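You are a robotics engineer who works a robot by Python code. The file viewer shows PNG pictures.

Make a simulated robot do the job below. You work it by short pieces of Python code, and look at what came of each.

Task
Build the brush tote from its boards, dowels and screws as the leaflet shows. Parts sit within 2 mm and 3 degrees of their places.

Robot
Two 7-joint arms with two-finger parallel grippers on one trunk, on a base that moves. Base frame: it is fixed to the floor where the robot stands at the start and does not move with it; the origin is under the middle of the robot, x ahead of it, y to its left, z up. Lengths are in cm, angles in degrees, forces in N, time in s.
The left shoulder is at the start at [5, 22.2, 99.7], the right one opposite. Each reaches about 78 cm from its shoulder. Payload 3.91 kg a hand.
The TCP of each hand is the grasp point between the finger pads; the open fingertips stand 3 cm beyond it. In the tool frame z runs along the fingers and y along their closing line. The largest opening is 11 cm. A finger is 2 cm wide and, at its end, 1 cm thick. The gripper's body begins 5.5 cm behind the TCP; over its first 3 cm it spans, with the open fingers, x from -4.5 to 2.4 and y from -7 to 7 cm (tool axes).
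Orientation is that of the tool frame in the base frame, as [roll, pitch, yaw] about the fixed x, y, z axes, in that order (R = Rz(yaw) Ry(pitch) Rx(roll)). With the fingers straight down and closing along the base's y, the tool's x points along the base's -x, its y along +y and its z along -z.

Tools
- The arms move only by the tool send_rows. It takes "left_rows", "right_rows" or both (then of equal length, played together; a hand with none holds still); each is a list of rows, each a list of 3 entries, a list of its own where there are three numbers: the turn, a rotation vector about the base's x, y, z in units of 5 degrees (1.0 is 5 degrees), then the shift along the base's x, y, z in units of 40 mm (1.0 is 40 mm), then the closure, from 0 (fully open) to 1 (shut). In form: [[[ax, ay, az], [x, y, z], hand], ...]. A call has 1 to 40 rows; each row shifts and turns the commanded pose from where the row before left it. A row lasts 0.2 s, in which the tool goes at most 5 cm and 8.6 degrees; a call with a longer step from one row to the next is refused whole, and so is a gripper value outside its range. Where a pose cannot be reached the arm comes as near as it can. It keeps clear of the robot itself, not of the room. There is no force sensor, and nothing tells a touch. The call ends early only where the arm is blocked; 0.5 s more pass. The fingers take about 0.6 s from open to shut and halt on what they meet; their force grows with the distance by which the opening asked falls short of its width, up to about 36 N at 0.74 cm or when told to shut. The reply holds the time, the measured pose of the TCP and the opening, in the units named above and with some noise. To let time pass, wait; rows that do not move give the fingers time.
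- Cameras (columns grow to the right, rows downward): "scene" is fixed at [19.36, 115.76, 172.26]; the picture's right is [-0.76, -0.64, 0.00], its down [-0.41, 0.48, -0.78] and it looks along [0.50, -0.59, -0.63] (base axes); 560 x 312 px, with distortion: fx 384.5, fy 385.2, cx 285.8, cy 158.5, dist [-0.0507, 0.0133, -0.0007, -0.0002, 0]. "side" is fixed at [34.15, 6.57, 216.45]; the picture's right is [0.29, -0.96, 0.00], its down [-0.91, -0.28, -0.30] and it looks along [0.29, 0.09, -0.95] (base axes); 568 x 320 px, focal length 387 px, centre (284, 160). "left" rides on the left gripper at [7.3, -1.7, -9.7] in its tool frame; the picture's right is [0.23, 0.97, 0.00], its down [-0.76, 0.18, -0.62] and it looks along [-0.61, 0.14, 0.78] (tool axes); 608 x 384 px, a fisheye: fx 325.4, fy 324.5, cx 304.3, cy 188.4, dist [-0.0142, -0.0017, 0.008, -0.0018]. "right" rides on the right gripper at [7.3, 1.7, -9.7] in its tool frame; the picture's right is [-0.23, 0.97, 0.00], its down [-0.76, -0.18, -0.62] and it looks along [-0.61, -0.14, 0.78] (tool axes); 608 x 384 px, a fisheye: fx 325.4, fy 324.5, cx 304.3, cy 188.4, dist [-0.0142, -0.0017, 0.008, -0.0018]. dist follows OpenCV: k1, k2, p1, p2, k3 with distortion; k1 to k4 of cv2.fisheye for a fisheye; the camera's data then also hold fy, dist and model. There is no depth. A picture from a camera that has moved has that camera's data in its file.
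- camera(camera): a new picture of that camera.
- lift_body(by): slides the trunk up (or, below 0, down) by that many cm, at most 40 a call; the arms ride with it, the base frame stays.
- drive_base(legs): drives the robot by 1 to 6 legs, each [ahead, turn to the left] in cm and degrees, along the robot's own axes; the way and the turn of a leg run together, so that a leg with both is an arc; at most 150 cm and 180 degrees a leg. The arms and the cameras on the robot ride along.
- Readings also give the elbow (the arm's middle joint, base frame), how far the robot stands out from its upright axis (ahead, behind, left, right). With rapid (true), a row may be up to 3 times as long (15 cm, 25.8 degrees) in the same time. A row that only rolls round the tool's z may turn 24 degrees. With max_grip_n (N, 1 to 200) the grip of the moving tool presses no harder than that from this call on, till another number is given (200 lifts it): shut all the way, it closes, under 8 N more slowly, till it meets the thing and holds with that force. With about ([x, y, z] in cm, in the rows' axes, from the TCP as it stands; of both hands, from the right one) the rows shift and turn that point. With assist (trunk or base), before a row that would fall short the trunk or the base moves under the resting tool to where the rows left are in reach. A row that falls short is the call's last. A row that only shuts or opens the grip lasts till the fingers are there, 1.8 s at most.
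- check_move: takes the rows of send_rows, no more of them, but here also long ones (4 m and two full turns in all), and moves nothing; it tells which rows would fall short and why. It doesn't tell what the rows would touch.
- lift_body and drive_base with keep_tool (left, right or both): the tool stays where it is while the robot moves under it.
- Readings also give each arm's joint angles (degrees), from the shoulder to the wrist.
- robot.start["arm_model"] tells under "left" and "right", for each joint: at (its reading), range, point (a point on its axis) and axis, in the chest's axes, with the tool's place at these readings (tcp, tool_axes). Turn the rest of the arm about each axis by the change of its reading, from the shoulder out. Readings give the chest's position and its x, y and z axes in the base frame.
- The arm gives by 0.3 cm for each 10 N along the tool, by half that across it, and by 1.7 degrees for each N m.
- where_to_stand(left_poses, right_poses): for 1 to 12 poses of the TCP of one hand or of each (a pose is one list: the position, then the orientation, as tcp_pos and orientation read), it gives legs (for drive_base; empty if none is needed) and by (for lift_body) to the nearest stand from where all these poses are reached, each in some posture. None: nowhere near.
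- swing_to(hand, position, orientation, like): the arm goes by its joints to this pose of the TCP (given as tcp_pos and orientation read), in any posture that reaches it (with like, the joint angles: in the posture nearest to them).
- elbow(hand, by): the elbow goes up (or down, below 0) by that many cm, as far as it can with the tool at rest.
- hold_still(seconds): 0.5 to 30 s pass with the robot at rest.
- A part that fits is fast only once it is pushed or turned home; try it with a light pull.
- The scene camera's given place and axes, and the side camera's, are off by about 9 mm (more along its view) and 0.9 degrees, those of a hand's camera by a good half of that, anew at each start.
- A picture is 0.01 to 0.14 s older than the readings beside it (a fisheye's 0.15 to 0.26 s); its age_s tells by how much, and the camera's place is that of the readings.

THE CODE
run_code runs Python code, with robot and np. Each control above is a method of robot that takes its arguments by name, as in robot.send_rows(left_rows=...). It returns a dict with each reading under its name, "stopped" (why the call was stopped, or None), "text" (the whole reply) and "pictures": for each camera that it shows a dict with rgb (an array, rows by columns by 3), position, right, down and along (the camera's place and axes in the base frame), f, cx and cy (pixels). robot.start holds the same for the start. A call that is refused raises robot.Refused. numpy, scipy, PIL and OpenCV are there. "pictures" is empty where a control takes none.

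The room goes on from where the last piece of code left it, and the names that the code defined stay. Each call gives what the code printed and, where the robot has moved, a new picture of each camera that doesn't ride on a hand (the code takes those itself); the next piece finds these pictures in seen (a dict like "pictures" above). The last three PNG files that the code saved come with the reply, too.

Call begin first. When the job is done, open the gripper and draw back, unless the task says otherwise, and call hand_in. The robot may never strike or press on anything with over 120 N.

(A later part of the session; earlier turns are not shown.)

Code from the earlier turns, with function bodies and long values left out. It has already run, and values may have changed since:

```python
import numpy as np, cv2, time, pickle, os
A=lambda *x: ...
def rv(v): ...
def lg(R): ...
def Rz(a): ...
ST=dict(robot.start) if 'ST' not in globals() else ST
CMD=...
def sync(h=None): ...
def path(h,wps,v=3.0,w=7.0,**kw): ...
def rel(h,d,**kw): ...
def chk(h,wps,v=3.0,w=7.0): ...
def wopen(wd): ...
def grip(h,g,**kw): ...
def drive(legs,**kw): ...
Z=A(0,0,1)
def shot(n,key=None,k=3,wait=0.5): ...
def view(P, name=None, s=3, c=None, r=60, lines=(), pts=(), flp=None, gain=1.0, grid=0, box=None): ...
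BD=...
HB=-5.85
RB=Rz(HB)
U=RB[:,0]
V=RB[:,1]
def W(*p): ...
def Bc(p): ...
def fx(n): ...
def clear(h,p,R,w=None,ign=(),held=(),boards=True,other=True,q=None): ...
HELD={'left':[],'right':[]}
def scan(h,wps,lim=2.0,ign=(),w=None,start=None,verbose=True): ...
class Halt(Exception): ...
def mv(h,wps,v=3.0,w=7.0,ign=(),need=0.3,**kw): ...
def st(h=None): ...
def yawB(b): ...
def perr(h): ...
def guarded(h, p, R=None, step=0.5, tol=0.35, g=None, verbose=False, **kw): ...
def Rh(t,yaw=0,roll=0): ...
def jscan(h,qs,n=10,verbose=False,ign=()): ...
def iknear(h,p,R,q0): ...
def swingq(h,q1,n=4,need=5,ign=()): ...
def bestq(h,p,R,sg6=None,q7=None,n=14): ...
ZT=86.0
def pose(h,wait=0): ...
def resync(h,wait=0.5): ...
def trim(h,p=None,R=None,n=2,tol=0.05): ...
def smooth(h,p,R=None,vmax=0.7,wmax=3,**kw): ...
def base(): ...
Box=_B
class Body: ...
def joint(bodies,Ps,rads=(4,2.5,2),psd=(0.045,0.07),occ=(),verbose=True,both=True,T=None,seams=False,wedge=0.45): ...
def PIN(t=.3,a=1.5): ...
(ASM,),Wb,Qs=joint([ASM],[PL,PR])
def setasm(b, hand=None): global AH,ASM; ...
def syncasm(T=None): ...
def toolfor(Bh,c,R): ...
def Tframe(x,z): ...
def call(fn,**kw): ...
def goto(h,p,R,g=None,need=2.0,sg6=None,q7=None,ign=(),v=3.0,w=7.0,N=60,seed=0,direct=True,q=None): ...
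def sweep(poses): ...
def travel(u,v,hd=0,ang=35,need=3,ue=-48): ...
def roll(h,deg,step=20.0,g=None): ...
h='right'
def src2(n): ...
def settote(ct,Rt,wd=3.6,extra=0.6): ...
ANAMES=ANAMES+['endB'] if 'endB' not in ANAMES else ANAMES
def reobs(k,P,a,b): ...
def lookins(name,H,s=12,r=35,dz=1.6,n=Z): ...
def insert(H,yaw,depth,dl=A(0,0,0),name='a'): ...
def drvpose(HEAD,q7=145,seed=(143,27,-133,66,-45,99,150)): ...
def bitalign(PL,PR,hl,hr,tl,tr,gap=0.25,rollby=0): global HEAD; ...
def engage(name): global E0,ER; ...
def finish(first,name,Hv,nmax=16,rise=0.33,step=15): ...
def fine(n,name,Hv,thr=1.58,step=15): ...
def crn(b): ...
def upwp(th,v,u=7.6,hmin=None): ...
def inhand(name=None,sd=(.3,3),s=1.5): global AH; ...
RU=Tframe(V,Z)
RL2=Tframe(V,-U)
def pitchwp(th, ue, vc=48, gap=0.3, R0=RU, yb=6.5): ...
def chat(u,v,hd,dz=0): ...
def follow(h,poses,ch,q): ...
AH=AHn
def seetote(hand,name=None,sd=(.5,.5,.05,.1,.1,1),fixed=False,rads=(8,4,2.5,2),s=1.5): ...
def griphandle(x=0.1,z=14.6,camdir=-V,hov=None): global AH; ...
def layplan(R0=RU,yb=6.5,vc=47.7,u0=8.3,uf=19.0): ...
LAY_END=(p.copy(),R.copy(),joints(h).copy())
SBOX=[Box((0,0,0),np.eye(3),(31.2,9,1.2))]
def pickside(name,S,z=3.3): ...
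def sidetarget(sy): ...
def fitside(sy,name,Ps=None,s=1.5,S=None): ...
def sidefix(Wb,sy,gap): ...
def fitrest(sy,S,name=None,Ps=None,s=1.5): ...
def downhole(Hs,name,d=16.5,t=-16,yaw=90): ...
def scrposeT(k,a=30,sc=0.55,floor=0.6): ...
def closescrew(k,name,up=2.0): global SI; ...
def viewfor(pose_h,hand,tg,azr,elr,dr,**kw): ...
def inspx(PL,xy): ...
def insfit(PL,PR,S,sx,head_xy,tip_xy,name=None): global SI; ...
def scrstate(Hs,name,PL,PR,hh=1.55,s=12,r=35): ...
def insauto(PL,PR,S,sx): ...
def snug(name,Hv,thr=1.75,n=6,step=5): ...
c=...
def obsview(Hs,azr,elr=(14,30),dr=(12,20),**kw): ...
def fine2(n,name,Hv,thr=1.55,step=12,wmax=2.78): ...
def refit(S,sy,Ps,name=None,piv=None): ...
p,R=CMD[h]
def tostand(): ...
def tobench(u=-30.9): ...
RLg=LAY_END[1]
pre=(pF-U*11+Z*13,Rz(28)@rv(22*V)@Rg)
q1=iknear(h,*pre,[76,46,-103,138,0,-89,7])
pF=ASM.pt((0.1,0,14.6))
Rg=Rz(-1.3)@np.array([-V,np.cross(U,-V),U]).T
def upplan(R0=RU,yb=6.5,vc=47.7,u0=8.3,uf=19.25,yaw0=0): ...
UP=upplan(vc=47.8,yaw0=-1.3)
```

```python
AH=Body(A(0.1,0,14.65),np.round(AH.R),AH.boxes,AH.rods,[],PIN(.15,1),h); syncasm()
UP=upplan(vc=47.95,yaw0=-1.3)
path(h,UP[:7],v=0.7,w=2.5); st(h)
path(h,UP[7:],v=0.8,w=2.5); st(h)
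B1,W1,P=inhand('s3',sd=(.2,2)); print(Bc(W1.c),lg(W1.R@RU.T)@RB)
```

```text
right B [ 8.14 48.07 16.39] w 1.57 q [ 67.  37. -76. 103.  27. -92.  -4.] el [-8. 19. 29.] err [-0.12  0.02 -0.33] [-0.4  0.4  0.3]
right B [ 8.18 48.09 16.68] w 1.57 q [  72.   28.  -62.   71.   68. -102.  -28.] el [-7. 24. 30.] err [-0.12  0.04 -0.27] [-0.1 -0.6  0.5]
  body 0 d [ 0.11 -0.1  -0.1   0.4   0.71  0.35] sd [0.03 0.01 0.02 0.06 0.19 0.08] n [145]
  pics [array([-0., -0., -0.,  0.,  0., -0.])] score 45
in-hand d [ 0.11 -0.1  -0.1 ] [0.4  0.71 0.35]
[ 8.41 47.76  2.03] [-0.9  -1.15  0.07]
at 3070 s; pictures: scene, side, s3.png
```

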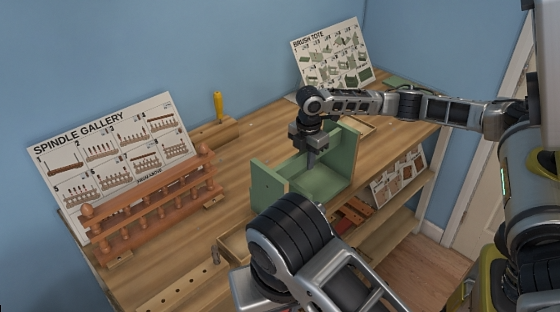

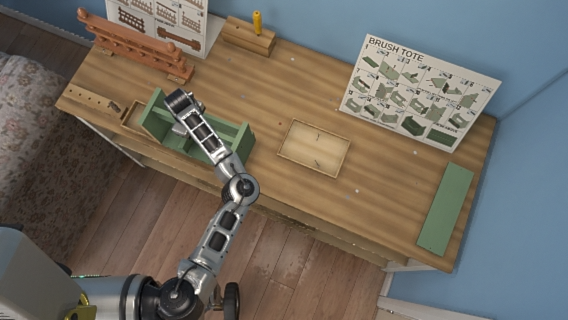

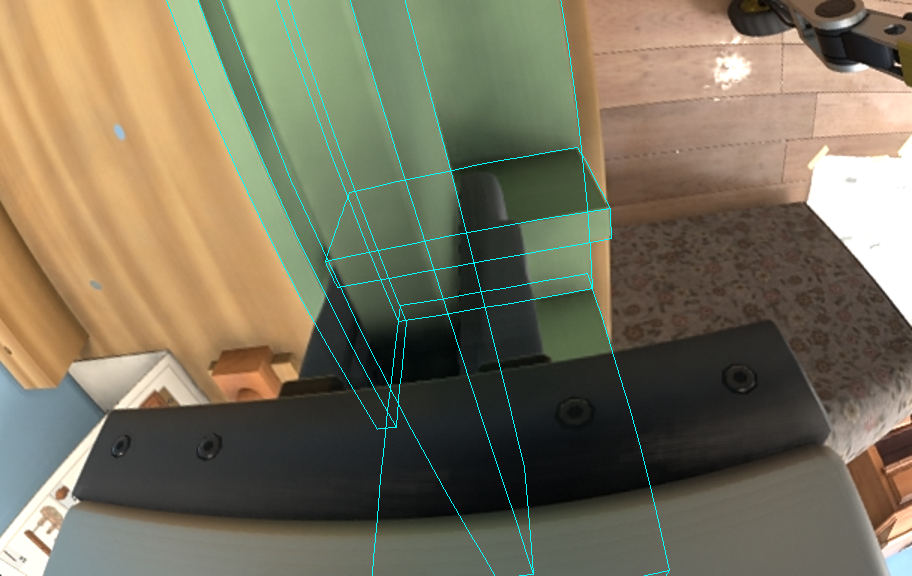

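```python
AH=Body(B1.c,B1.R,AH.boxes,AH.rods,[],PIN(.15,1),h); syncasm(pose(h,0.5))
r=call('elbow',hand='right',by=7.0); sync(); st(h)
p,R=CMD[h]; p1=W(9.6,47.9,20.6)
wps=[(p1,R,None)]+[(p1,R@Rz(-a),None) for a in (45,90,135,180)]
print(chk(h,wps)[:200],scan(h,wps[1:],lim=4,start=(p1,R)))
path(h,wps[:1],v=1.0); smooth(h,p1,R@Rz(-90),wmax=5); smooth(h,p1,R@Rz(-180),wmax=5); st(h)
RU2=Tframe(-V,Z)
B1,W1,P=inhand(None,sd=(.2,2)); AH=Body(B1.c,B1.R,AH.boxes,AH.rods,[],PIN(.15,1),h); syncasm()
settote(W(9.6,47.7,0.8),RU2,wd=5); st(h)
```

```text
right B [ 8.14 48.11 16.58] w 1.57 q [ 76.  30. -70.  71.  74. -97. -27.] el [-6. 23. 33.] err [0. 0. 0.] [0. 0. 0.]
  near: held:sideA/tray2 1.8@0, held:endB/tray2 1.9@0, held:endA/tray2 2.2@3, held:bottom/tray2 2.6@0
right hand would fall short: row 5 (row 5: joint 7 at its end (1 is at the shoulder); short by 0.0 cm and 36.0 degrees; another posture of the arm reaches the last pose; with assist the robot looks fo 1.8185042417725739
Traceback (most recent call last):
  File "code422", line 6, in <module>
    path(h,wps[:1],v=1.0); smooth(h,p1,R@Rz(-90),wmax=5); smooth(h,p1,R@Rz(-180),wmax=5); st(h)
                                                          ~~~~~~^^^^^^^^^^^^^^^^^^^^^^^^
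  File "code73", line 7, in smooth
    return send({h:rows},**kw)
Halt: stopped: None ['right hand out of reach, approached as far as the arm can: row 18 (row 18: joint 7 at its end (1 is at the shoulder); short by 0.1 cm and 4.0 degrees)']
at 3084 s; pictures: scene, side
```

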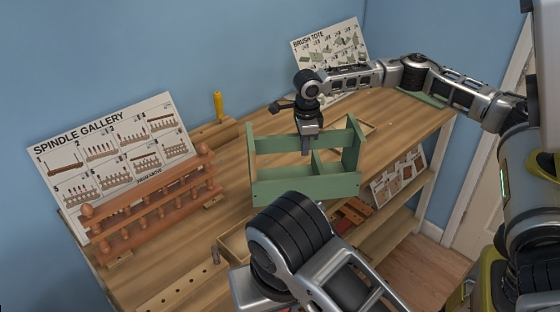

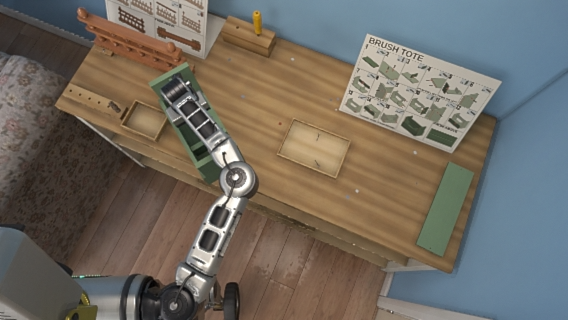

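```python
resync(h); st(h); print(lg(R.T@CMD[h][1]))
wps=[(p1,R@Rz(a),None) for a in (-100,-50,0,50,100,140,180)]
t=chk(h,wps); print(t[:200]); assert 'every row' in t
for a in (-60,20,100,180): smooth(h,p1,R@Rz(a),wmax=5)
st(h)
RU2=Tframe(-V,Z)
B1,W1,P=inhand(None,sd=(.2,2)); AH=Body(B1.c,B1.R,AH.boxes,AH.rods,[],PIN(.15,1),h); syncasm()
settote(W(9.6,47.7,0.8),RU2,wd=5); st(h)
```

```text
right B [ 9.65 47.79 20.59] w 1.57 q [  93.   30.  -91.   68.   90.  -91. -171.] el [-6. 23. 39.] err [ 0.    0.06 -0.1 ] [-0.  0.  0.]
[  -0.84    2.82 -144.33]
every row is in reach
right B [ 9.63 47.74 20.56] w 1.57 q [ 95.  30. -95.  66.  94. -90. 151.] el [-6. 24. 39.] err [ 0.03 -0.16 -0.04] [-0.6 -0.   0.4]
  body 0 d [-0.04 -0.07  0.05  0.43 -0.28 -0.14] sd [0.03 0.01 0.02 0.03 0.18 0.07] n [156]
  pics [array([ 0., -0.,  0.,  0., -0., -0.])] score 59
in-hand d [-0.04 -0.07  0.05] [ 0.43 -0.28 -0.14]
  near: held:bottom/table 0.6@0, held:endA/table 0.6@0, held:endB/table 0.6@0, held:sideA/table 0.6@0, held:endA/tray2 1.5@0, held:sideA/tray2 1.5@0
  contact: step 4/6 lag [-0.15, -0.08, 0.02, 0.22]
False [ 9.51 47.95  0.9 ] [ 0.37  0.18 -0.05]
right B [ 9.49 47.62 15.46] w 4.98 q [ 88.  30. -94.  65.  91. -85. 150.] el [-6. 24. 37.] err [-0.08 -0.02  0.26] [0.3 1.6 0.1]
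at 3116 s; pictures: scene, side
```

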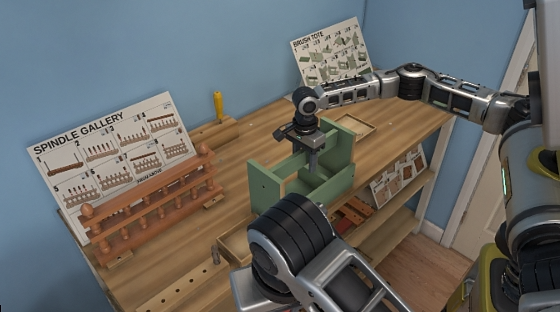

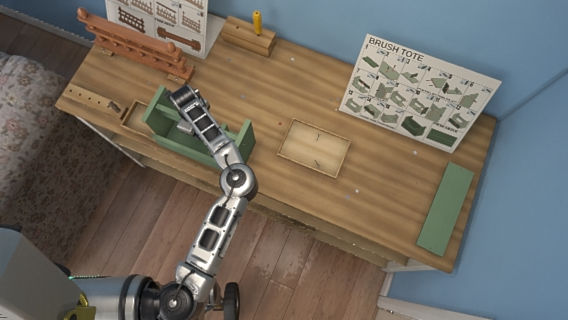

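```python
resync(h); Rg=np.array([-V,np.cross(-Z,-V),-Z]).T; pg=ASM.pt((-0.1,0,14.6))
p,R=CMD[h]; mv(h,[(p+Z*3,R,None,1.0),(pg+Z*9,Rg@Rz(179),None)],v=2,need=1)
roll(h,-179,step=20); trim(h,pg+Z*9,Rg); st(h)
b,Q=seetote(h,'s4')
```

```text
near: fing/handle 1.6@0
right B [ 9.57 48.11 24.21] w 4.98 q [ 96.  29. -90.  64.  93. -95. -29.] el [-6. 24. 41.] err [ 0.05  0.06 -0.19] [ 0.1 -0.2 -0.1]
  body 0 d [ 0.05 -0.09  0.01  0.04  0.11  0.25] sd [0.05 0.05 0.04 0.09 0.07 0.09] n [268]
  pics [array([-0.  ,  0.  , -0.01, -0.02, -0.05, -0.  ])] score 84
tote [ 9.58 47.87  0.81] turn [0.03 0.12 0.25]
at 3122 s; pictures: scene, side, s4.png
```

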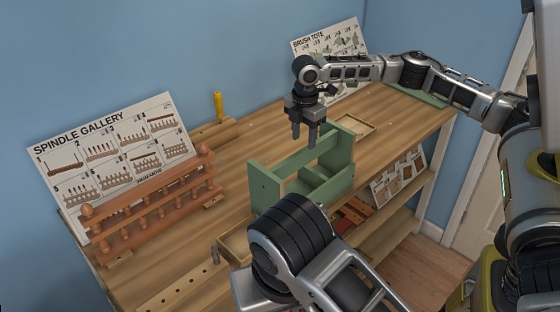

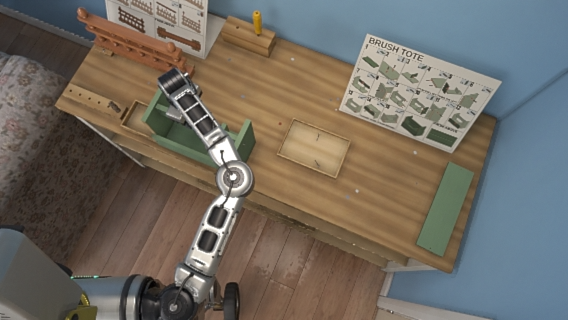

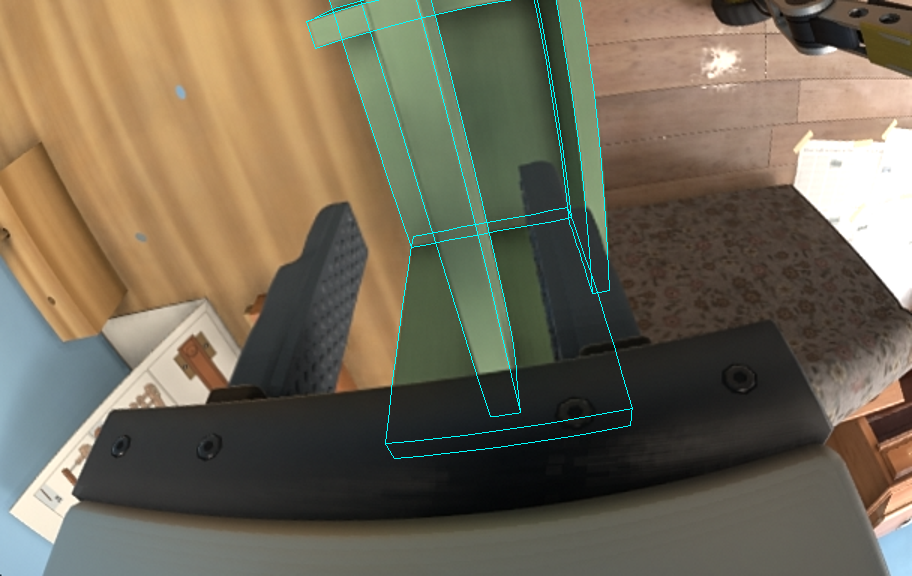

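```python
setasm(Body(W(9.56,47.88,0.8),Rz(0.15)@RU2,ASM.boxes,ASM.rods,[],PIN(.1,.3)))
griphandle(x=0.0)
AH=Body(A(AH.c[0],0,14.62),np.round(AH.R),AH.boxes,AH.rods,[],PIN(.15,1),h); syncasm()
LP=[]
for th in np.arange(0,91,7.5):
    t=np.radians(th); off=15.4*np.sin(t)-7.7*np.cos(t); ue=min(9.5+off,19.0)
    LP.append(pitchwp(th,ue,47.7,np.interp(th,[0,45,60,75,90],[1.2,1.3,0.9,0.7,0.7]),RU2,7.7)+(None,))
t=chk(h,LP); print(t[:200]); assert 'every row' in t
assert scan(h,LP,lim=2.0)>0.4
path(h,LP[:1],v=0.4); path(h,LP[1:8],v=0.8,w=2.5); st(h)
path(h,LP[8:],v=0.7,w=2.5); st(h)
pF,RF=LP[-1][:2]; trim(h,pF,RF)
B1,W1,P=inhand('s5',sd=(.2,2)); RL3=Tframe(-V,-U); print(Bc(W1.c),lg(W1.R@RL3.T)@RB)
```

```text
near: fing/handle 1.7@0
w 1.56 [ 0.01  0.   14.72] [0.05 0.11 0.09]
every row is in reach
  near: held:sideA/table 0.7@10, held:bottom/table 1.2@0, held:endA/table 1.2@0, held:endB/table 1.2@0, held:endA/tray2 1.7@0, held:sideA/tray2 1.7@0
right B [ 9.56 47.89 16.41] w 1.56 q [  90.   36. -108.  102.   33.  -81.   16.] el [-6. 21. 37.] err [ 0.07  0.18 -0.19] [-0.1  0.7 -0.1]
right B [ 3.78 47.8   8.34] w 1.56 q [  68.   22. -122.   94.  -15. -108.   39.] el [-8. 26. 26.] err [ 0.2   0.09 -0.06] [ 0.3  0.3 -0.1]
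  body 0 d [ 0.01  0.06 -0.39  0.54 -0.33  0.11] sd [0.05 0.02 0.03 0.09 0.27 0.08] n [93]
  pics [array([ 0.,  0.,  0., -0., -0., -0.])] score 34
in-hand d [ 0.01  0.06 -0.39] [ 0.54 -0.33  0.11]
[17.8  47.66  8.39] [ 0.28 -0.79  0.43]
at 3145 s; pictures: scene, side, s5.png
```

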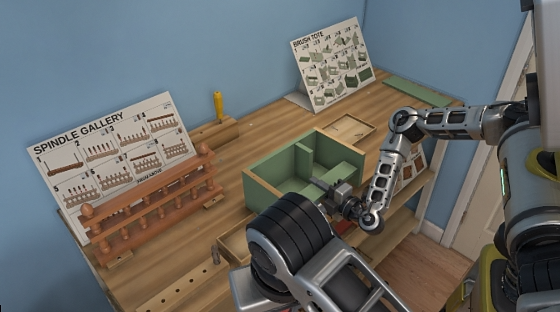

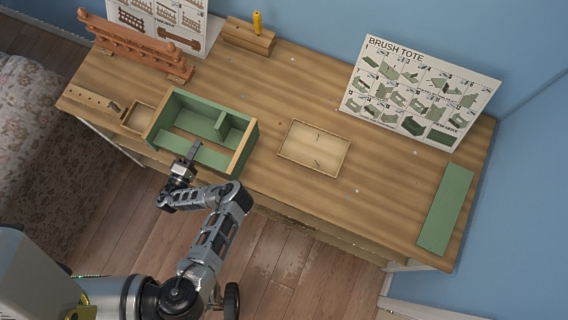

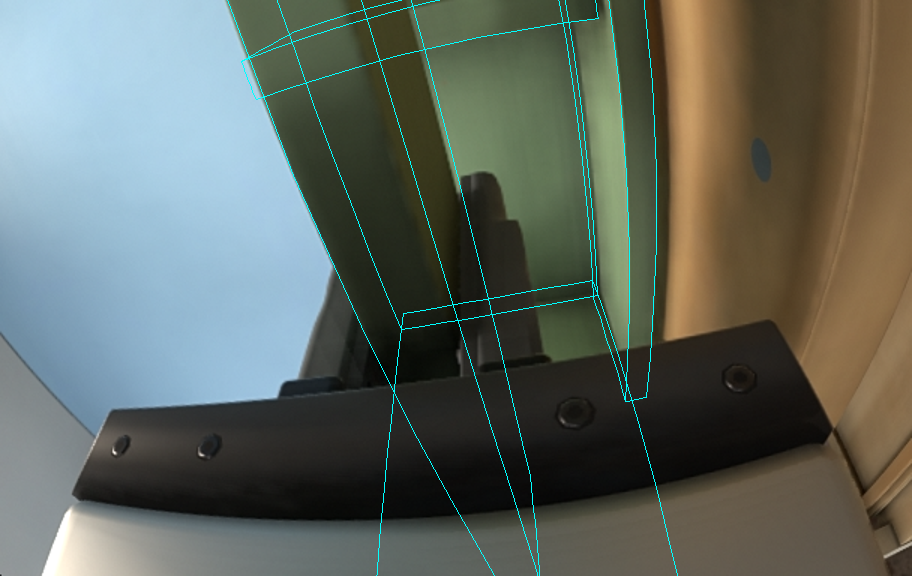

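```python
ok=guarded(h,pF-Z*1.1,RF,step=0.18,tol=0.17,verbose=True); st(h)
T=pose(h,0.5); syncasm(T); print(ok,Bc(ASM.c),lg(ASM.R@RL3.T)@RB)
assert abs(Bc(ASM.c)[2]-7.7)<0.25
resync(h); rel(h,Z*0.05,v=0.3)
grip(h,wopen(1.95)); grip(h,wopen(2.6)); grip(h,wopen(5)); HELD[h]=[]
c=ASM.c.copy(); c[2]=ZT+7.7; setasm(Body(c,RL3,ASM.boxes,ASM.rods,[],PIN(.3,1)))
resync(h); p,R=CMD[h]
mv(h,[(p-U*4,Rz(10)@R,None),(p-U*9.5,Rz(28)@R,None)],v=1.5,w=4,need=1.0)
b,Q=seetote(h,'s6',sd=(.4,.4,.2,.5,.5,1))
mv(h,[(p-U*10+Z*13,Rz(28)@rv(25*V)@R,None),(p-U*8+Z*23-V*4,rv(20*V)@Rz(28)@rv(25*V)@R,None)],v=2,w=5,need=2); st(h)
```

```text
contact: step 5/7 lag [0.04, -0.02, 0.0, 0.01, 0.21]
right B [ 3.46 47.85  7.74] w 1.56 q [  64.   23. -119.   91.  -19. -107.   37.] el [-9. 26. 25.] err [-0.12  0.14  0.13] [ 0.1 -1.1  0. ]
False [18.11 47.72  8.05] [ 0.02 -1.1   0.08]
Traceback (most recent call last):
  File "code426", line 3, in <module>
    assert abs(Bc(ASM.c)[2]-7.7)<0.25
           ^^^^^^^^^^^^^^^^^^^^^^^^^^
AssertionError
at 3149 s; pictures: scene, side
```

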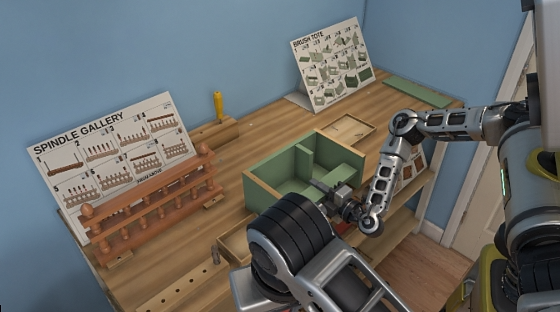

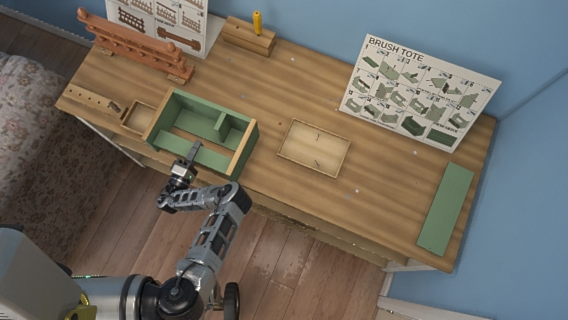

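```python
grip(h,wopen(1.95)); grip(h,wopen(2.6)); grip(h,wopen(5)); HELD[h]=[]
c=ASM.c.copy(); c[2]=ZT+7.7; setasm(Body(c,RL3,ASM.boxes,ASM.rods,[],PIN(.3,1)))
resync(h); p,R=CMD[h]; R=RF
mv(h,[(p-U*4,Rz(10)@R,None),(p-U*9.5,Rz(28)@R,None)],v=1.5,w=4,need=1.0)
b,Q=seetote(h,'s6',sd=(.4,.4,.2,.5,.5,1))
mv(h,[(p-U*10+Z*13,Rz(28)@rv(25*V)@R,None),(p-U*8+Z*23-V*4,rv(20*V)@Rz(28)@rv(25*V)@R,None)],v=2,w=5,need=2); st(h)
```

```text
near: fing/handle 1.6@0
  body 0 d [ 0.13  0.03 -0.04  0.01  0.05  0.21] sd [0.06 0.07 0.05 0.09 0.08 0.24] n [280]
  pics [array([-0., -0.,  0., -0., -0., -0.])] score 105
tote [18.23 47.77  7.66] turn [0.01 0.05 0.21]
Traceback (most recent call last):
  File "code427", line 6, in <module>
    mv(h,[(p-U*10+Z*13,Rz(28)@rv(25*V)@R,None),(p-U*8+Z*23-V*4,rv(20*V)@Rz(28)@rv(25*V)@R,None)],v=2,w=5,need=2); st(h)
    ~~^^^^^^^^^^^^^^^^^^^^^^^^^^^^^^^^^^^^^^^^^^^^^^^^^^^^^^^^^^^^^^^^^^^^^^^^^^^^^^^^^^^^^^^^^^^^^^^^^^^^^^^^^^
Halt: right hand would fall short: row 2 (row 2: joint 4 at its end (1 is at the shoulder); short by 7.3 cm and 14.0 degrees; another posture of the arm reaches the last pose; with assist the robot looks for a place from which the rows are in reach)
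at 3155 s; pictures: scene, side, s6.png
```

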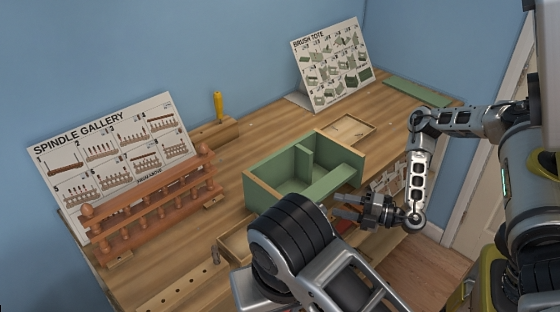

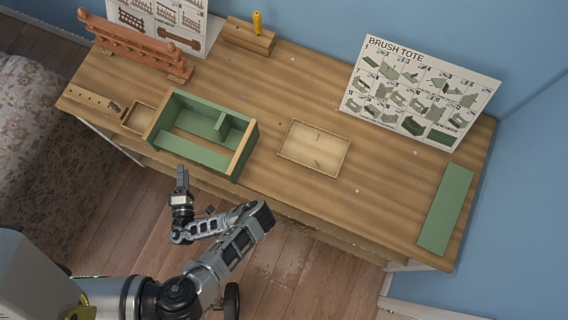

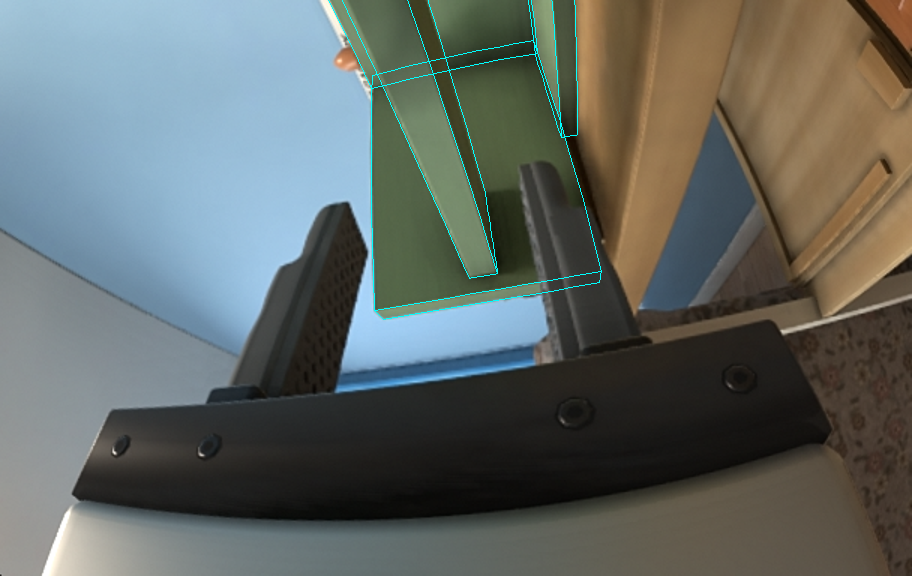

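```python
setasm(Body(W(18.22,47.76,7.7),Rz(0.15)@RL3,ASM.boxes,ASM.rods,[],PIN(.1,.3)))
mv(h,[(p-U*9+Z*12,Rz(28)@rv(22*V)@R,None),(p-U*2+Z*20-V*5,Rz(15)@rv(60*V)@R,None)],v=2,w=5,need=2); st(h)
for n in ['Redge','edgeflip','edgelay','yawB','flat','snapflat']: print(src2(n))
b=BD['sideB']; print(Bc(b.c),yawB(b),b.d,(RB.T@b.R).round(2))
```

```text
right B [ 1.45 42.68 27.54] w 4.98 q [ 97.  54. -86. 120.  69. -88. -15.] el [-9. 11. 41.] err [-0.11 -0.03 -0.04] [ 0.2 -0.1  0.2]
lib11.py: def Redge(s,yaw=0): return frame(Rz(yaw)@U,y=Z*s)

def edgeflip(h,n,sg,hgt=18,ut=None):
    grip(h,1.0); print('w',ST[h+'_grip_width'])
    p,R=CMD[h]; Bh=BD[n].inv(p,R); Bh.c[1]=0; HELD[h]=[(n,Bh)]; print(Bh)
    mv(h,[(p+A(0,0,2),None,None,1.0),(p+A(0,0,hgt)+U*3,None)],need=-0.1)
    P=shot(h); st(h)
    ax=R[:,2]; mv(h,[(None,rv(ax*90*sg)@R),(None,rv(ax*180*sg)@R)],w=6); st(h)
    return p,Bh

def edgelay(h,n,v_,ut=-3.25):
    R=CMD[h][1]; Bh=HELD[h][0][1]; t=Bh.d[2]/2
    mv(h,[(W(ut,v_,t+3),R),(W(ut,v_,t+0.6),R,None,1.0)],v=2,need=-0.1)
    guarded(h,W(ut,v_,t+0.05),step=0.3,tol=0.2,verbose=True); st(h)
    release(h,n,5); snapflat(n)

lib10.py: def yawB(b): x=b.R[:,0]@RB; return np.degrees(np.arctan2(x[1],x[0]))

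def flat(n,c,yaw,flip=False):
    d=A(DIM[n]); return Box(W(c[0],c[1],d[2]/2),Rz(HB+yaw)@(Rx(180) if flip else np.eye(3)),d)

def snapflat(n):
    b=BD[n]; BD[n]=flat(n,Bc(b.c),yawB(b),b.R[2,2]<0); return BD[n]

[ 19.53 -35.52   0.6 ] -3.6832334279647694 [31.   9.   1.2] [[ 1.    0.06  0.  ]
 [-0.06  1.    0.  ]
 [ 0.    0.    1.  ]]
at 3159 s; pictures: scene, side
```

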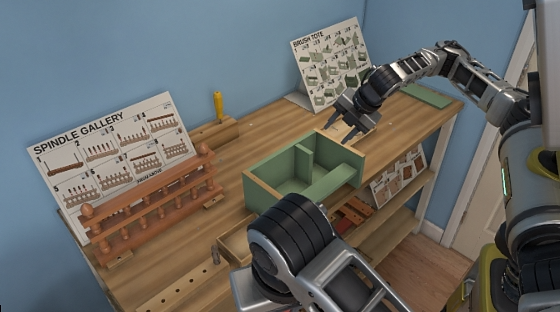

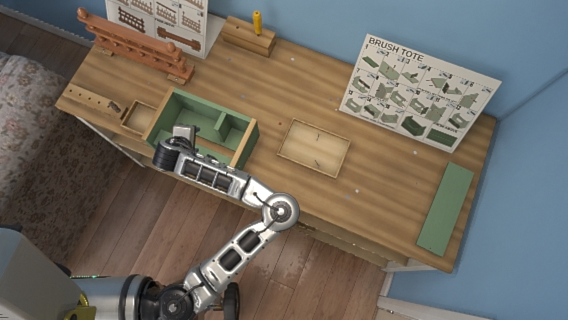

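```python
(u0,v0),h0=base(); print(sweep([(u0,v0,h0),(u0,v0,0)]))
drive([[0,-h0]]); resync('left'); resync('right',0)
travel(-30.9,22,0,ang=55,ue=-57); st()
```

```text
(np.float64(9.2), 'right', ('fing', 'endB'), (-50, 42, 13))
base [9.86, 46.8, -5.7] [51.4, 29.3, 55.8, 51.0]
sweep (np.float64(8.9), 'right', ('upper', 'wallR'), (-57, 22, -28)) back to -71
base [-11.06, 49.11, -5.7] [51.4, 29.3, 55.8, 51.0]
base [0.85, 28.23, -5.1] [51.4, 29.3, 55.8, 51.0]
base [26.95, 25.4, -5.2] [51.7, 29.3, 55.8, 51.0]
base at (array([-31.  ,  22.54]), np.float64(0.6861775320675716)) trunk 38.2
left B [ 9.59 61.07 39.7 ] w 2.65 q [ 139.   70. -113.   93.  -67.  102.  154.] el [-18.  72.  47.] err [ 0.12 -0.06  0.02] [ 0.  0. -0.]
right B [16.17  1.75 27.55] w 4.98 q [ 97.  54. -86. 120.  69. -89. -14.] el [ -6. -22.  41.] err [ 0.05 -0.02 -0.04] [-0. -0. -0.]
at 3172 s; pictures: scene, side
```

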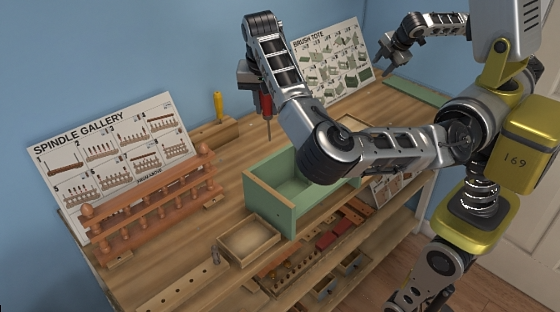

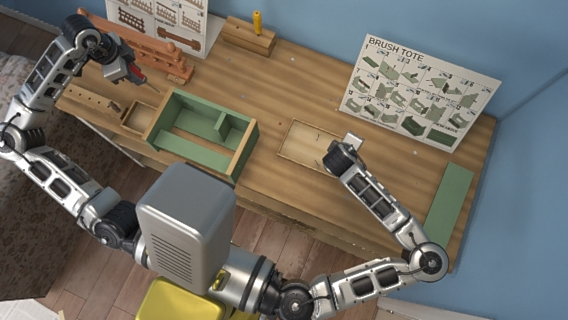

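```python
b=BD['sideB']; SB=Body(b.c,Rz(HB+yawB(b)),SBOX,[],[],[.5,.5,.03,.05,.05,1.5]); BD['sideB']=SB.wb()[0]
def tiltpick(S,t,roll,off=0,low=0.25):
    yaw=np.degrees(np.arctan2(S.R[:,0]@V,S.R[:,0]@U)); R=Rh(t,yaw,roll); c=S.pt((off,0,0)); c[2]=ZT+low+np.sin(np.radians(abs(t)))
    return c-R@A(0,0,3),R
for t in (12,18,25):
    for rl in (0,180):
        p,R=tiltpick(SB,t,rl)
        try:
            q=bestq(h,p,R,-1); cl=clear(h,p,R,10.2,('sideB',),(),q=q); print(t,rl,q.round(0),[(k,round(v,1)) for k,v in sorted(cl.items(),key=lambda x:x[1])[:4]])
        except Halt: print(t,rl,'none')
```

```text
12 0 [ 66.  59. -86.  40.  99. -59. -18.] [(('fing', 'table'), np.float64(0.3)), (('body', 'wallR'), np.float64(1.1)), (('fing', 'wallR'), np.float64(1.4)), (('fore', 'wallR'), np.float64(3.7))]
12 180 [ 68.  59. -89.  40. 101. -58. 162.] [(('fing', 'table'), np.float64(0.3)), (('body', 'wallR'), np.float64(1.3)), (('fing', 'wallR'), np.float64(1.4)), (('cam', 'wallR'), np.float64(3.1))]
18 0 [ 65.  65. -88.  49. 101. -50. -15.] [(('fing', 'table'), np.float64(0.3)), (('body', 'wallR'), np.float64(1.2)), (('fing', 'wallR'), np.float64(1.4)), (('fore', 'wallR'), np.float64(3.8))]
18 180 [ 65.  65. -88.  49. 101. -50. 165.] [(('fing', 'table'), np.float64(0.3)), (('body', 'wallR'), np.float64(1.3)), (('fing', 'wallR'), np.float64(1.4)), (('cam', 'wallR'), np.float64(3.2))]
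25 0 [ 63.  70. -89.  57. 103. -40. -14.] [(('fing', 'table'), np.float64(0.3)), (('body', 'wallR'), np.float64(1.3)), (('fing', 'wallR'), np.float64(1.4)), (('fore', 'wallR'), np.float64(4.0))]
25 180 [ 29.  35.  25.  57.  29. -78. 146.] [(('fing', 'table'), np.float64(0.3)), (('body', 'wallR'), np.float64(1.4)), (('fing', 'wallR'), np.float64(1.4)), (('cam', 'wallR'), np.float64(3.3))]
at 3172 s; pictures: none, as the robot has not moved
```

```python
p,R=tiltpick(SB,18,0)
goto(h,p+Z*9+V*6-U*3,R,wopen(10.2),need=4,sg6=-1); st(h)
P=shot(h,k=3)
L_,Wb,Qs=joint([SB],[P,fx('side')],rads=(6,3,2)); sb=Wb[0]; print(Bc(sb.c),yawB(sb.wb()[0]))
view(Qs[0],'s7',2.5,lines=sb.lines(Qs[0],1)+[([W(0,-43.5,0),W(58,-43.5,0)],0)],gain=1.2)
```

```text
right B [ 15.76 -29.32  12.34] w 10.2 q [ 77.  80. -90.  82.  87. -60.   8.] el [-18. -28.  37.] err [ 0.16  0.14 -0.07] [ 0.1  0.1 -0.3]
  body 0 d [-0.04  0.06  0.   -0.   -0.   -0.05] sd [0.05 0.04 0.03 0.05 0.05 0.1 ] n [106, 54]
  pics [array([-0.03, -0.03, -0.01, -0.01,  0.03, -0.02]), array([0., 0., 0., 0., 0., 0.])] score 67
[ 19.48 -35.47   0.6 ] -3.73249254487162
at 3176 s; pictures: scene, side, s7.png
```

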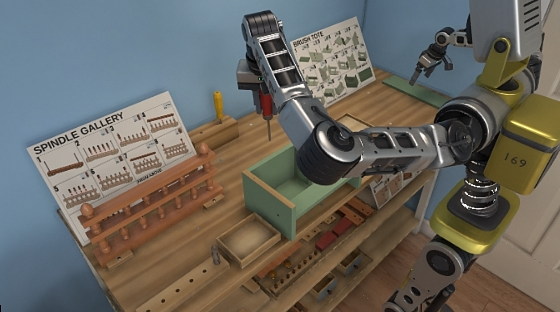

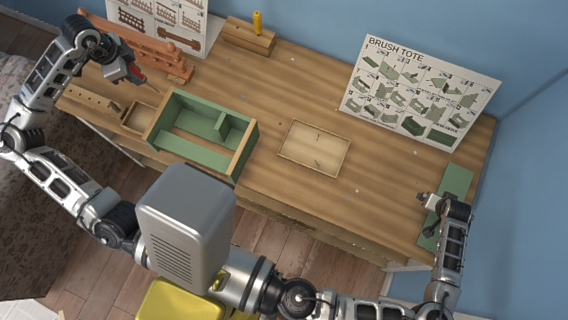

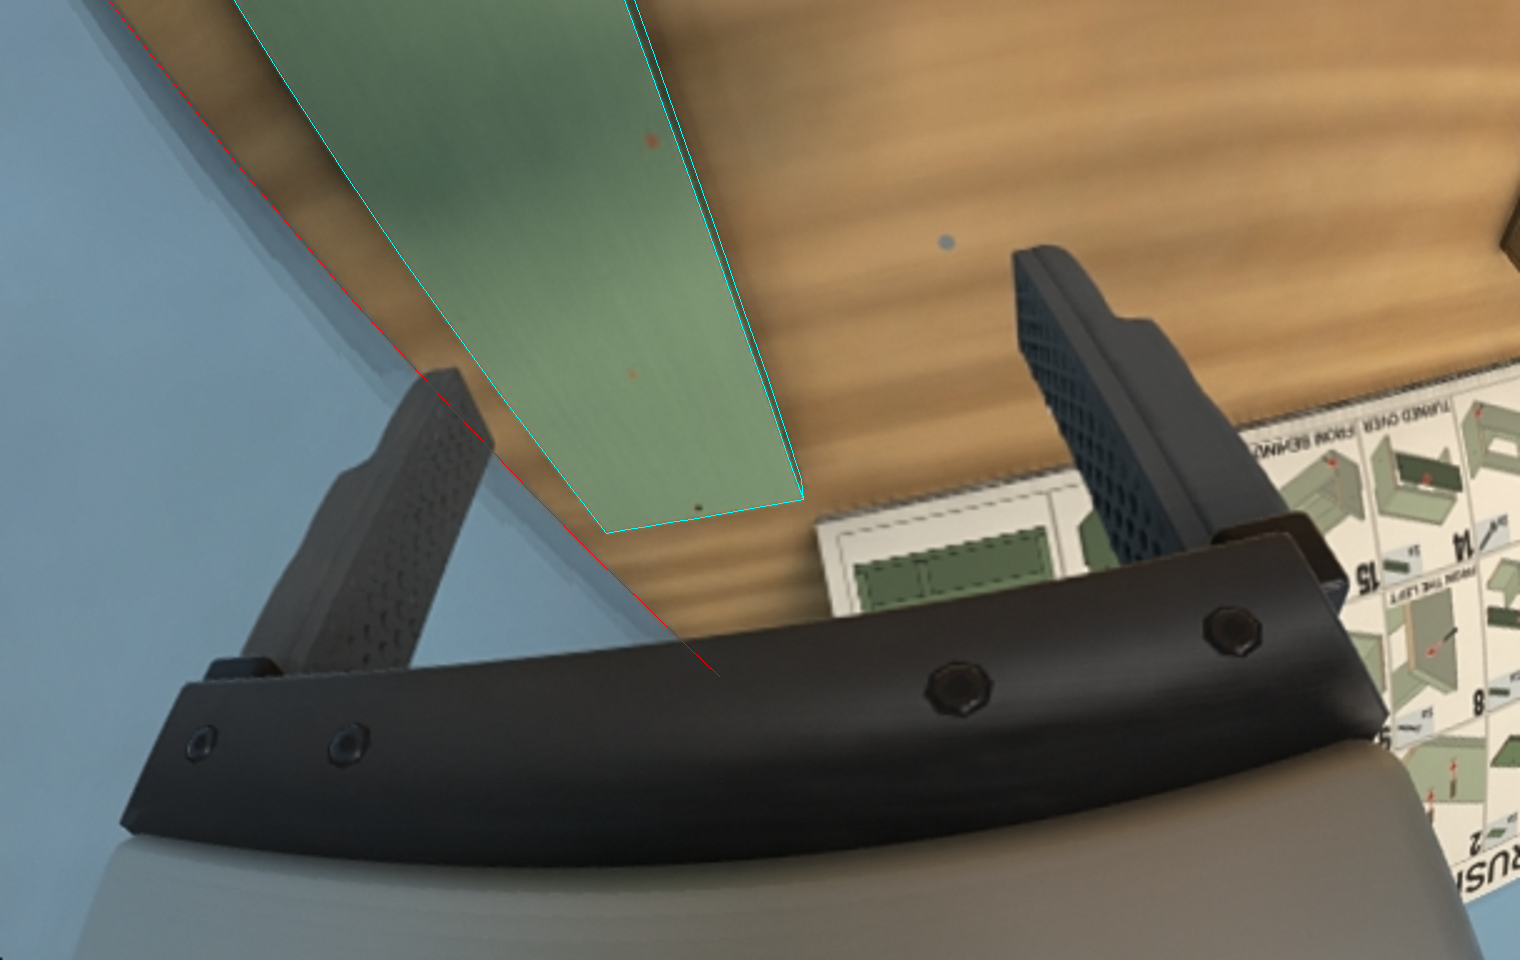

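```python
SB=Body(A(*sb.c[:2],ZT+0.6),Rz(HB-3.72),SBOX,[],[],SB.sd); BD['sideB']=SB.wb()[0]
p,R=tiltpick(SB,18,0)
mv(h,[(p+Z*4+V*2,R,None)],v=1.5,need=1); st(h)
mv(h,[(p+Z*2,R,None)],v=0.7,need=0.4); trim(h,p+Z*2,R); st(h)
if not guarded(h,p,R,step=0.5,tol=0.3,verbose=True): raise Halt('contact')
trim(h,p,R); grip(h,wopen(9.5)); grip(h,1.0); T=pose(h,0.5); print('w',ST[h+'_grip_width'],perr(h))
BH=Body(T[1].T@(SB.c-T[0]),R.T@SB.R,SBOX,[],[],[.15,.03,.1,.5,.7,.1],h); BH.c[1]=0; HELD[h]=[('sideB',BH.wb()[0])]; print(BH.c)
rel(h,Z*1.0+V*0.3,v=0.5); mv(h,[(CMD[h][0]+Z*3+V*6-U*4,None,None)],v=1.2,need=0.5); st(h)
```

```text
right B [ 18.73 -33.4    7.35] w 10.2 q [ 71.  70. -89.  60.  95. -54.  -7.] el [-14. -27.  34.] err [ 0.18  0.   -0.06] [ 0.1  0.2 -0.2]
  near: body/wallR 1.2@0, fing/sideB 1.3@0, fing/wallR 1.4@0
right B [ 18.68 -35.36   5.3 ] w 10.2 q [ 67.  67. -88.  52.  99. -52. -14.] el [-13. -26.  33.] err [ 0.13  0.05 -0.11] [-0.3 -0.3  0.2]
  lag [-0.08, -0.09, -0.02, 0.09]
w 8.95 [0.   0.01 0.1 ]
[-0.03  0.    3.06]
  near: held:sideB/table 1.7@0
right B [ 14.45 -29.03   7.42] w 8.95 q [ 68.  79. -88.  82.  86. -52.   8.] el [-18. -28.  35.] err [-0.1   0.08  0.01] [ 0.   0.1 -0. ]
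at 3190 s; pictures: scene, side
```

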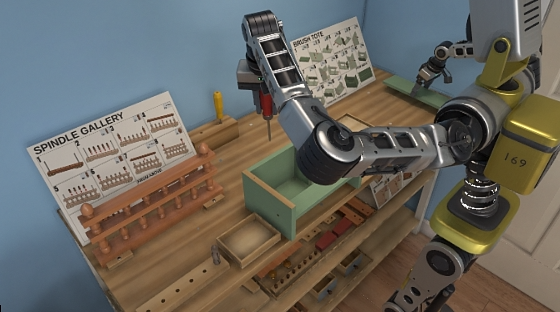

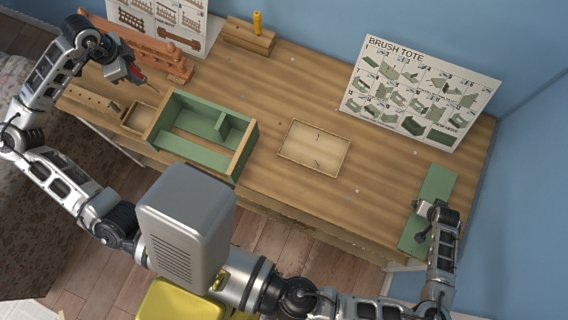

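```python
P=shot(h,k=3); L_,Wb,Qs=joint([BH],[P],psd=(.001,.001)); BH=Body(L_[0].c,L_[0].R,SBOX,[],[],BH.sd,h); HELD[h]=[('sideB',BH.wb()[0])]
Rt=Rz(HB+90); ct=W(1.85,-10,0.6); pF,RF=toolfor(BH,ct,Rt)
pm,Rm=toolfor(BH,W(11,-17,6),Rz(HB+35))
mv(h,[(pm,Rm,None),(pF+Z*4+U*2,RF,None),(pF+Z*0.6,RF,None,1.0)],v=2,w=5,need=0.3); trim(h,pF+Z*0.6,RF); st(h)
P=shot(h,k=3); Wc=BH.world({h:P['tool']})
view(P,'s8',2,lines=Wc.lines(P,1)+[([W(0,-40,0),W(0,30,0)],0)],gain=1.2)
```

```text
body 0 d [-0.07  0.02 -0.09  0.24 -0.09  0.03] sd [0.14 0.01 0.05 0.29 0.11 0.09] n [64]
  pics [array([-0.,  0.,  0., -0.,  0.,  0.])] score 28
  near: held:sideB/table 0.6@2, fing/table 0.9@2
right B [  1.82 -10.99   3.98] w 8.95 q [ 65.  83. -96. 111.  94. -55. -68.] el [-20. -29.  36.] err [-0.06  0.02 -0.02] [-0.   0.2  0.3]
at 3198 s; pictures: scene, side, s8.png
```

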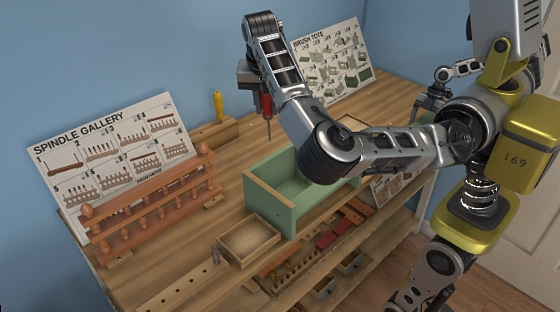

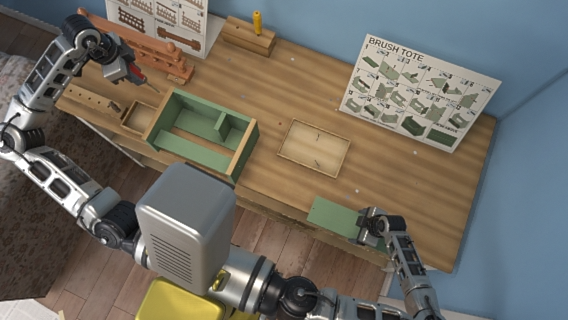

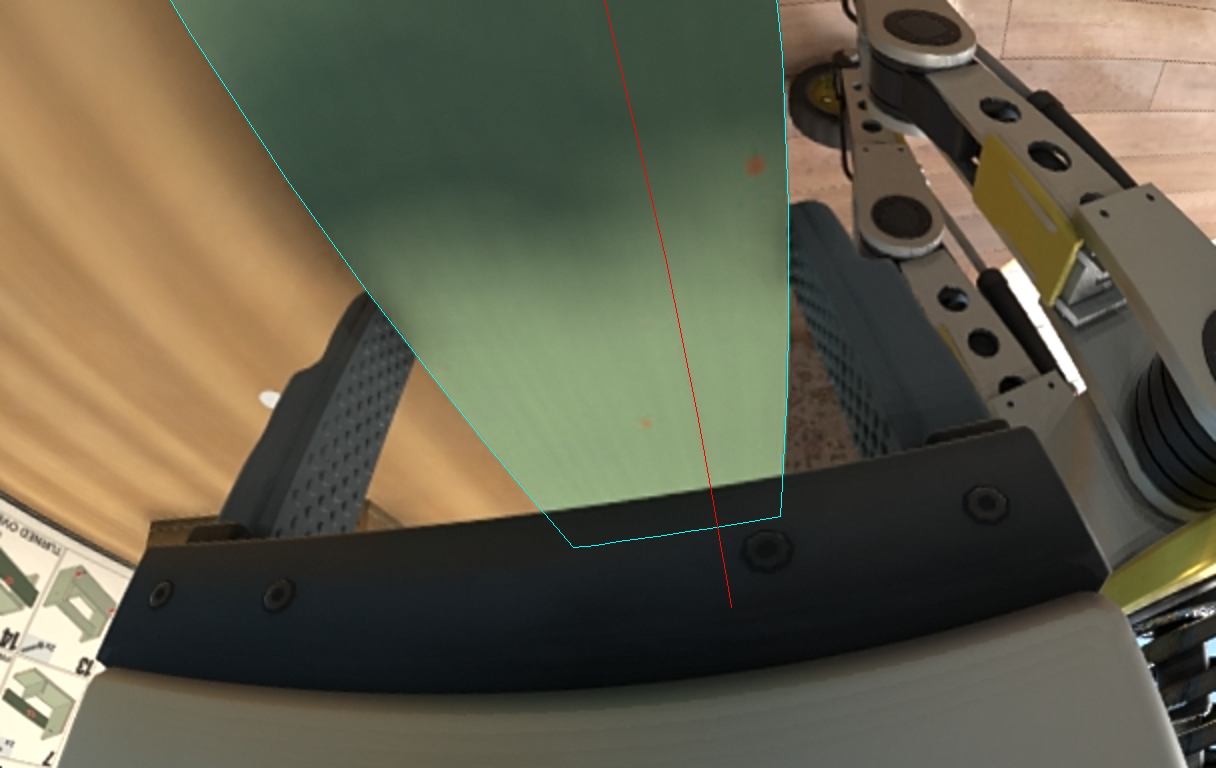

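```python
ok=guarded(h,pF-Z*0.35,RF,step=0.2,tol=0.17,verbose=True); T=pose(h,0.5); Wc=BH.world({h:T}); print(ok,Bc(Wc.c))
grip(h,wopen(9.3)); grip(h,wopen(9.8)); grip(h,wopen(11)); HELD[h]=[]
SB=Body(A(*Wc.c[:2],ZT+0.6),Rt,SBOX,[],[],[.5,.5,.03,.05,.05,1.5]); BD['sideB']=SB.wb()[0]
resync(h); p,R=CMD[h]; mv(h,[(p+Z*3,R,None,0.8),(p+Z*12-V*3,R,None)],v=2,need=0.2)
P=shot(h,k=3); L_,Wb,Qs=joint([SB],[P,fx('side')],rads=(6,3,2)); sb=Wb[0]; print(Bc(sb.c),yawB(sb.wb()[0]))
view(Qs[0],'s9',2,lines=sb.lines(Qs[0],1)+[([W(0,-40,0),W(0,30,0)],0)],gain=1.2); st(h)
```

```text
contact: step 5/5 lag [0.06, -0.04, -0.05, 0.11, 0.3]
False [  1.86 -10.04   0.63]
  near: fing/sideB 1.0@0, fing/table 1.7@0
  body 0 d [ 0.05 -0.01  0.03  0.01 -0.    0.3 ] sd [0.03 0.04 0.03 0.05 0.05 0.09] n [123, 78]
  pics [array([ 0.01,  0.  , -0.06, -0.02, -0.01, -0.  ]), array([0., 0., 0., 0., 0., 0.])] score 89
[  1.91 -10.04   0.63] 90.30089777722362
right B [  1.83 -13.94  14.96] w 11.0 q [ 73.  93. -84. 116. 103. -73. -70.] el [-25. -29.  38.] err [-0.11  0.09 -0.24] [0.1 0.3 0.1]
at 3206 s; pictures: scene, side, s9.png
```

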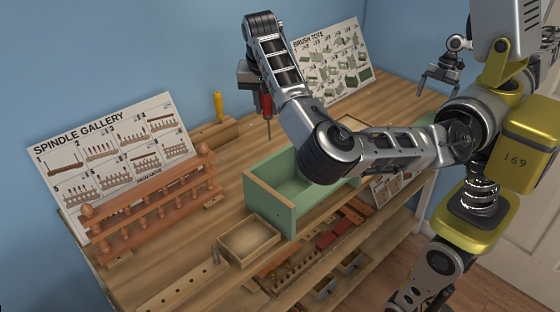

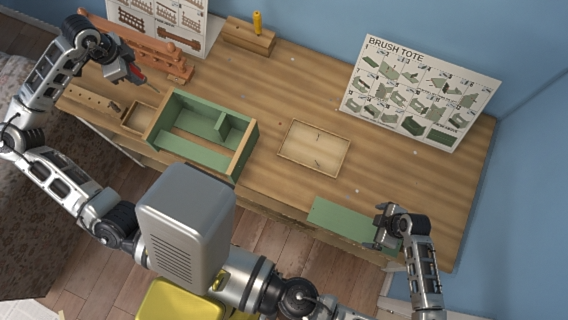

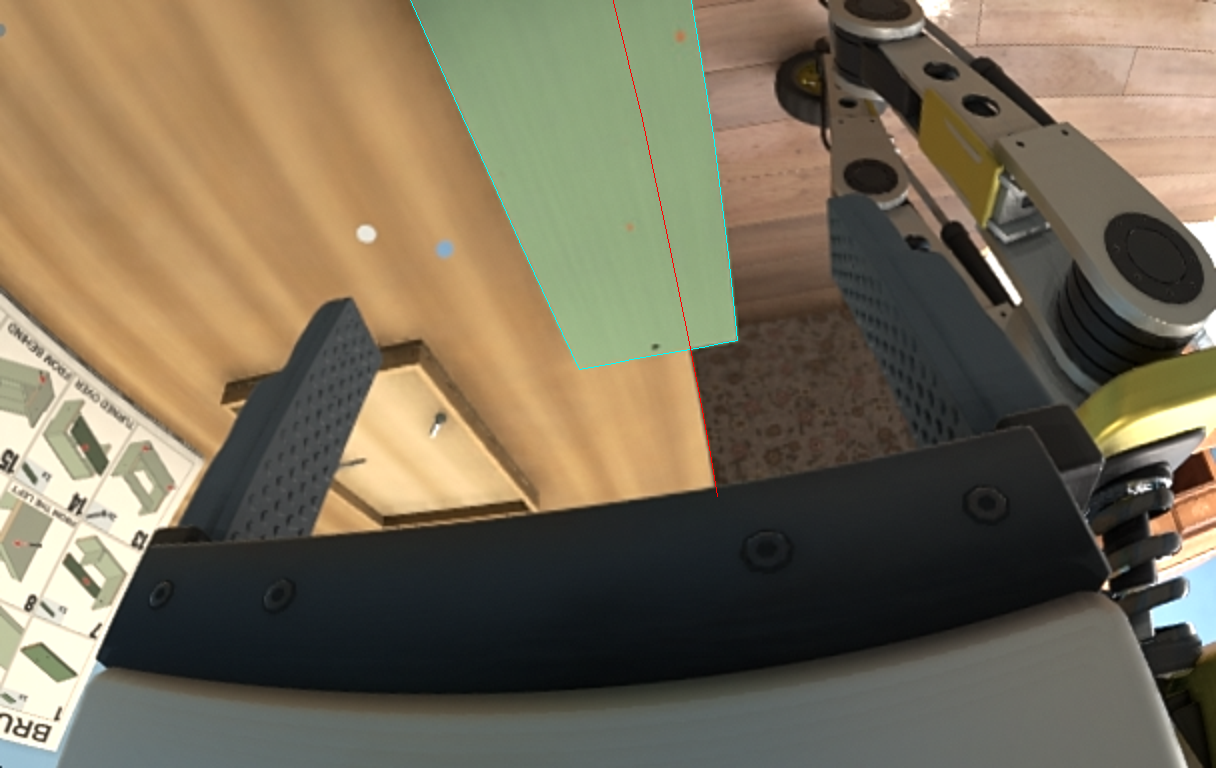

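```python
SB=Body(A(*sb.c[:2],ZT+0.6),Rz(HB+90.3),SBOX,[],[],SB.sd); BD['sideB']=SB.wb()[0]
mv(h,[(W(12,2,30),Rh(20,50),wopen(4))],v=3); st(h)
travel(-30.9,42,0,ang=55,ue=-57); st()
```

```text
right B [12.01  1.99 29.87] w 4.02 q [ 94.  61. -75. 115.  98. -86.   6.] el [ -9. -25.  40.] err [ 0.01 -0.01 -0.13] [ 0.   0.3 -0.2]
sweep (np.float64(12.6), 'left', ('held:drvS', 'endA'), (-38, 23, 1)) back to -71
base [-12.25, 28.95, -5.2] [47.0, 29.3, 55.8, 54.1]
base [3.18, 47.48, -5.7] [47.1, 29.3, 55.8, 54.1]
base [29.03, 44.89, -5.5] [47.2, 29.3, 55.8, 54.1]
base at (array([-30.94,  42.01]), np.float64(0.2722389723977501)) trunk 38.2
left B [ 9.64 80.29 39.85] w 2.65 q [ 139.   70. -113.   93.  -67.  102.  154.] el [-18.  91.  47.] err [-0.06  0.02  0.03] [ 0.  0. -0.]
right B [11.72 21.05 29.96] w 4.02 q [ 93.  62. -75. 115.  98. -86.   5.] el [-10.  -5.  40.] err [ 0.04 -0.    0.09] [ 0.  0. -0.]
at 3220 s; pictures: scene, side
```

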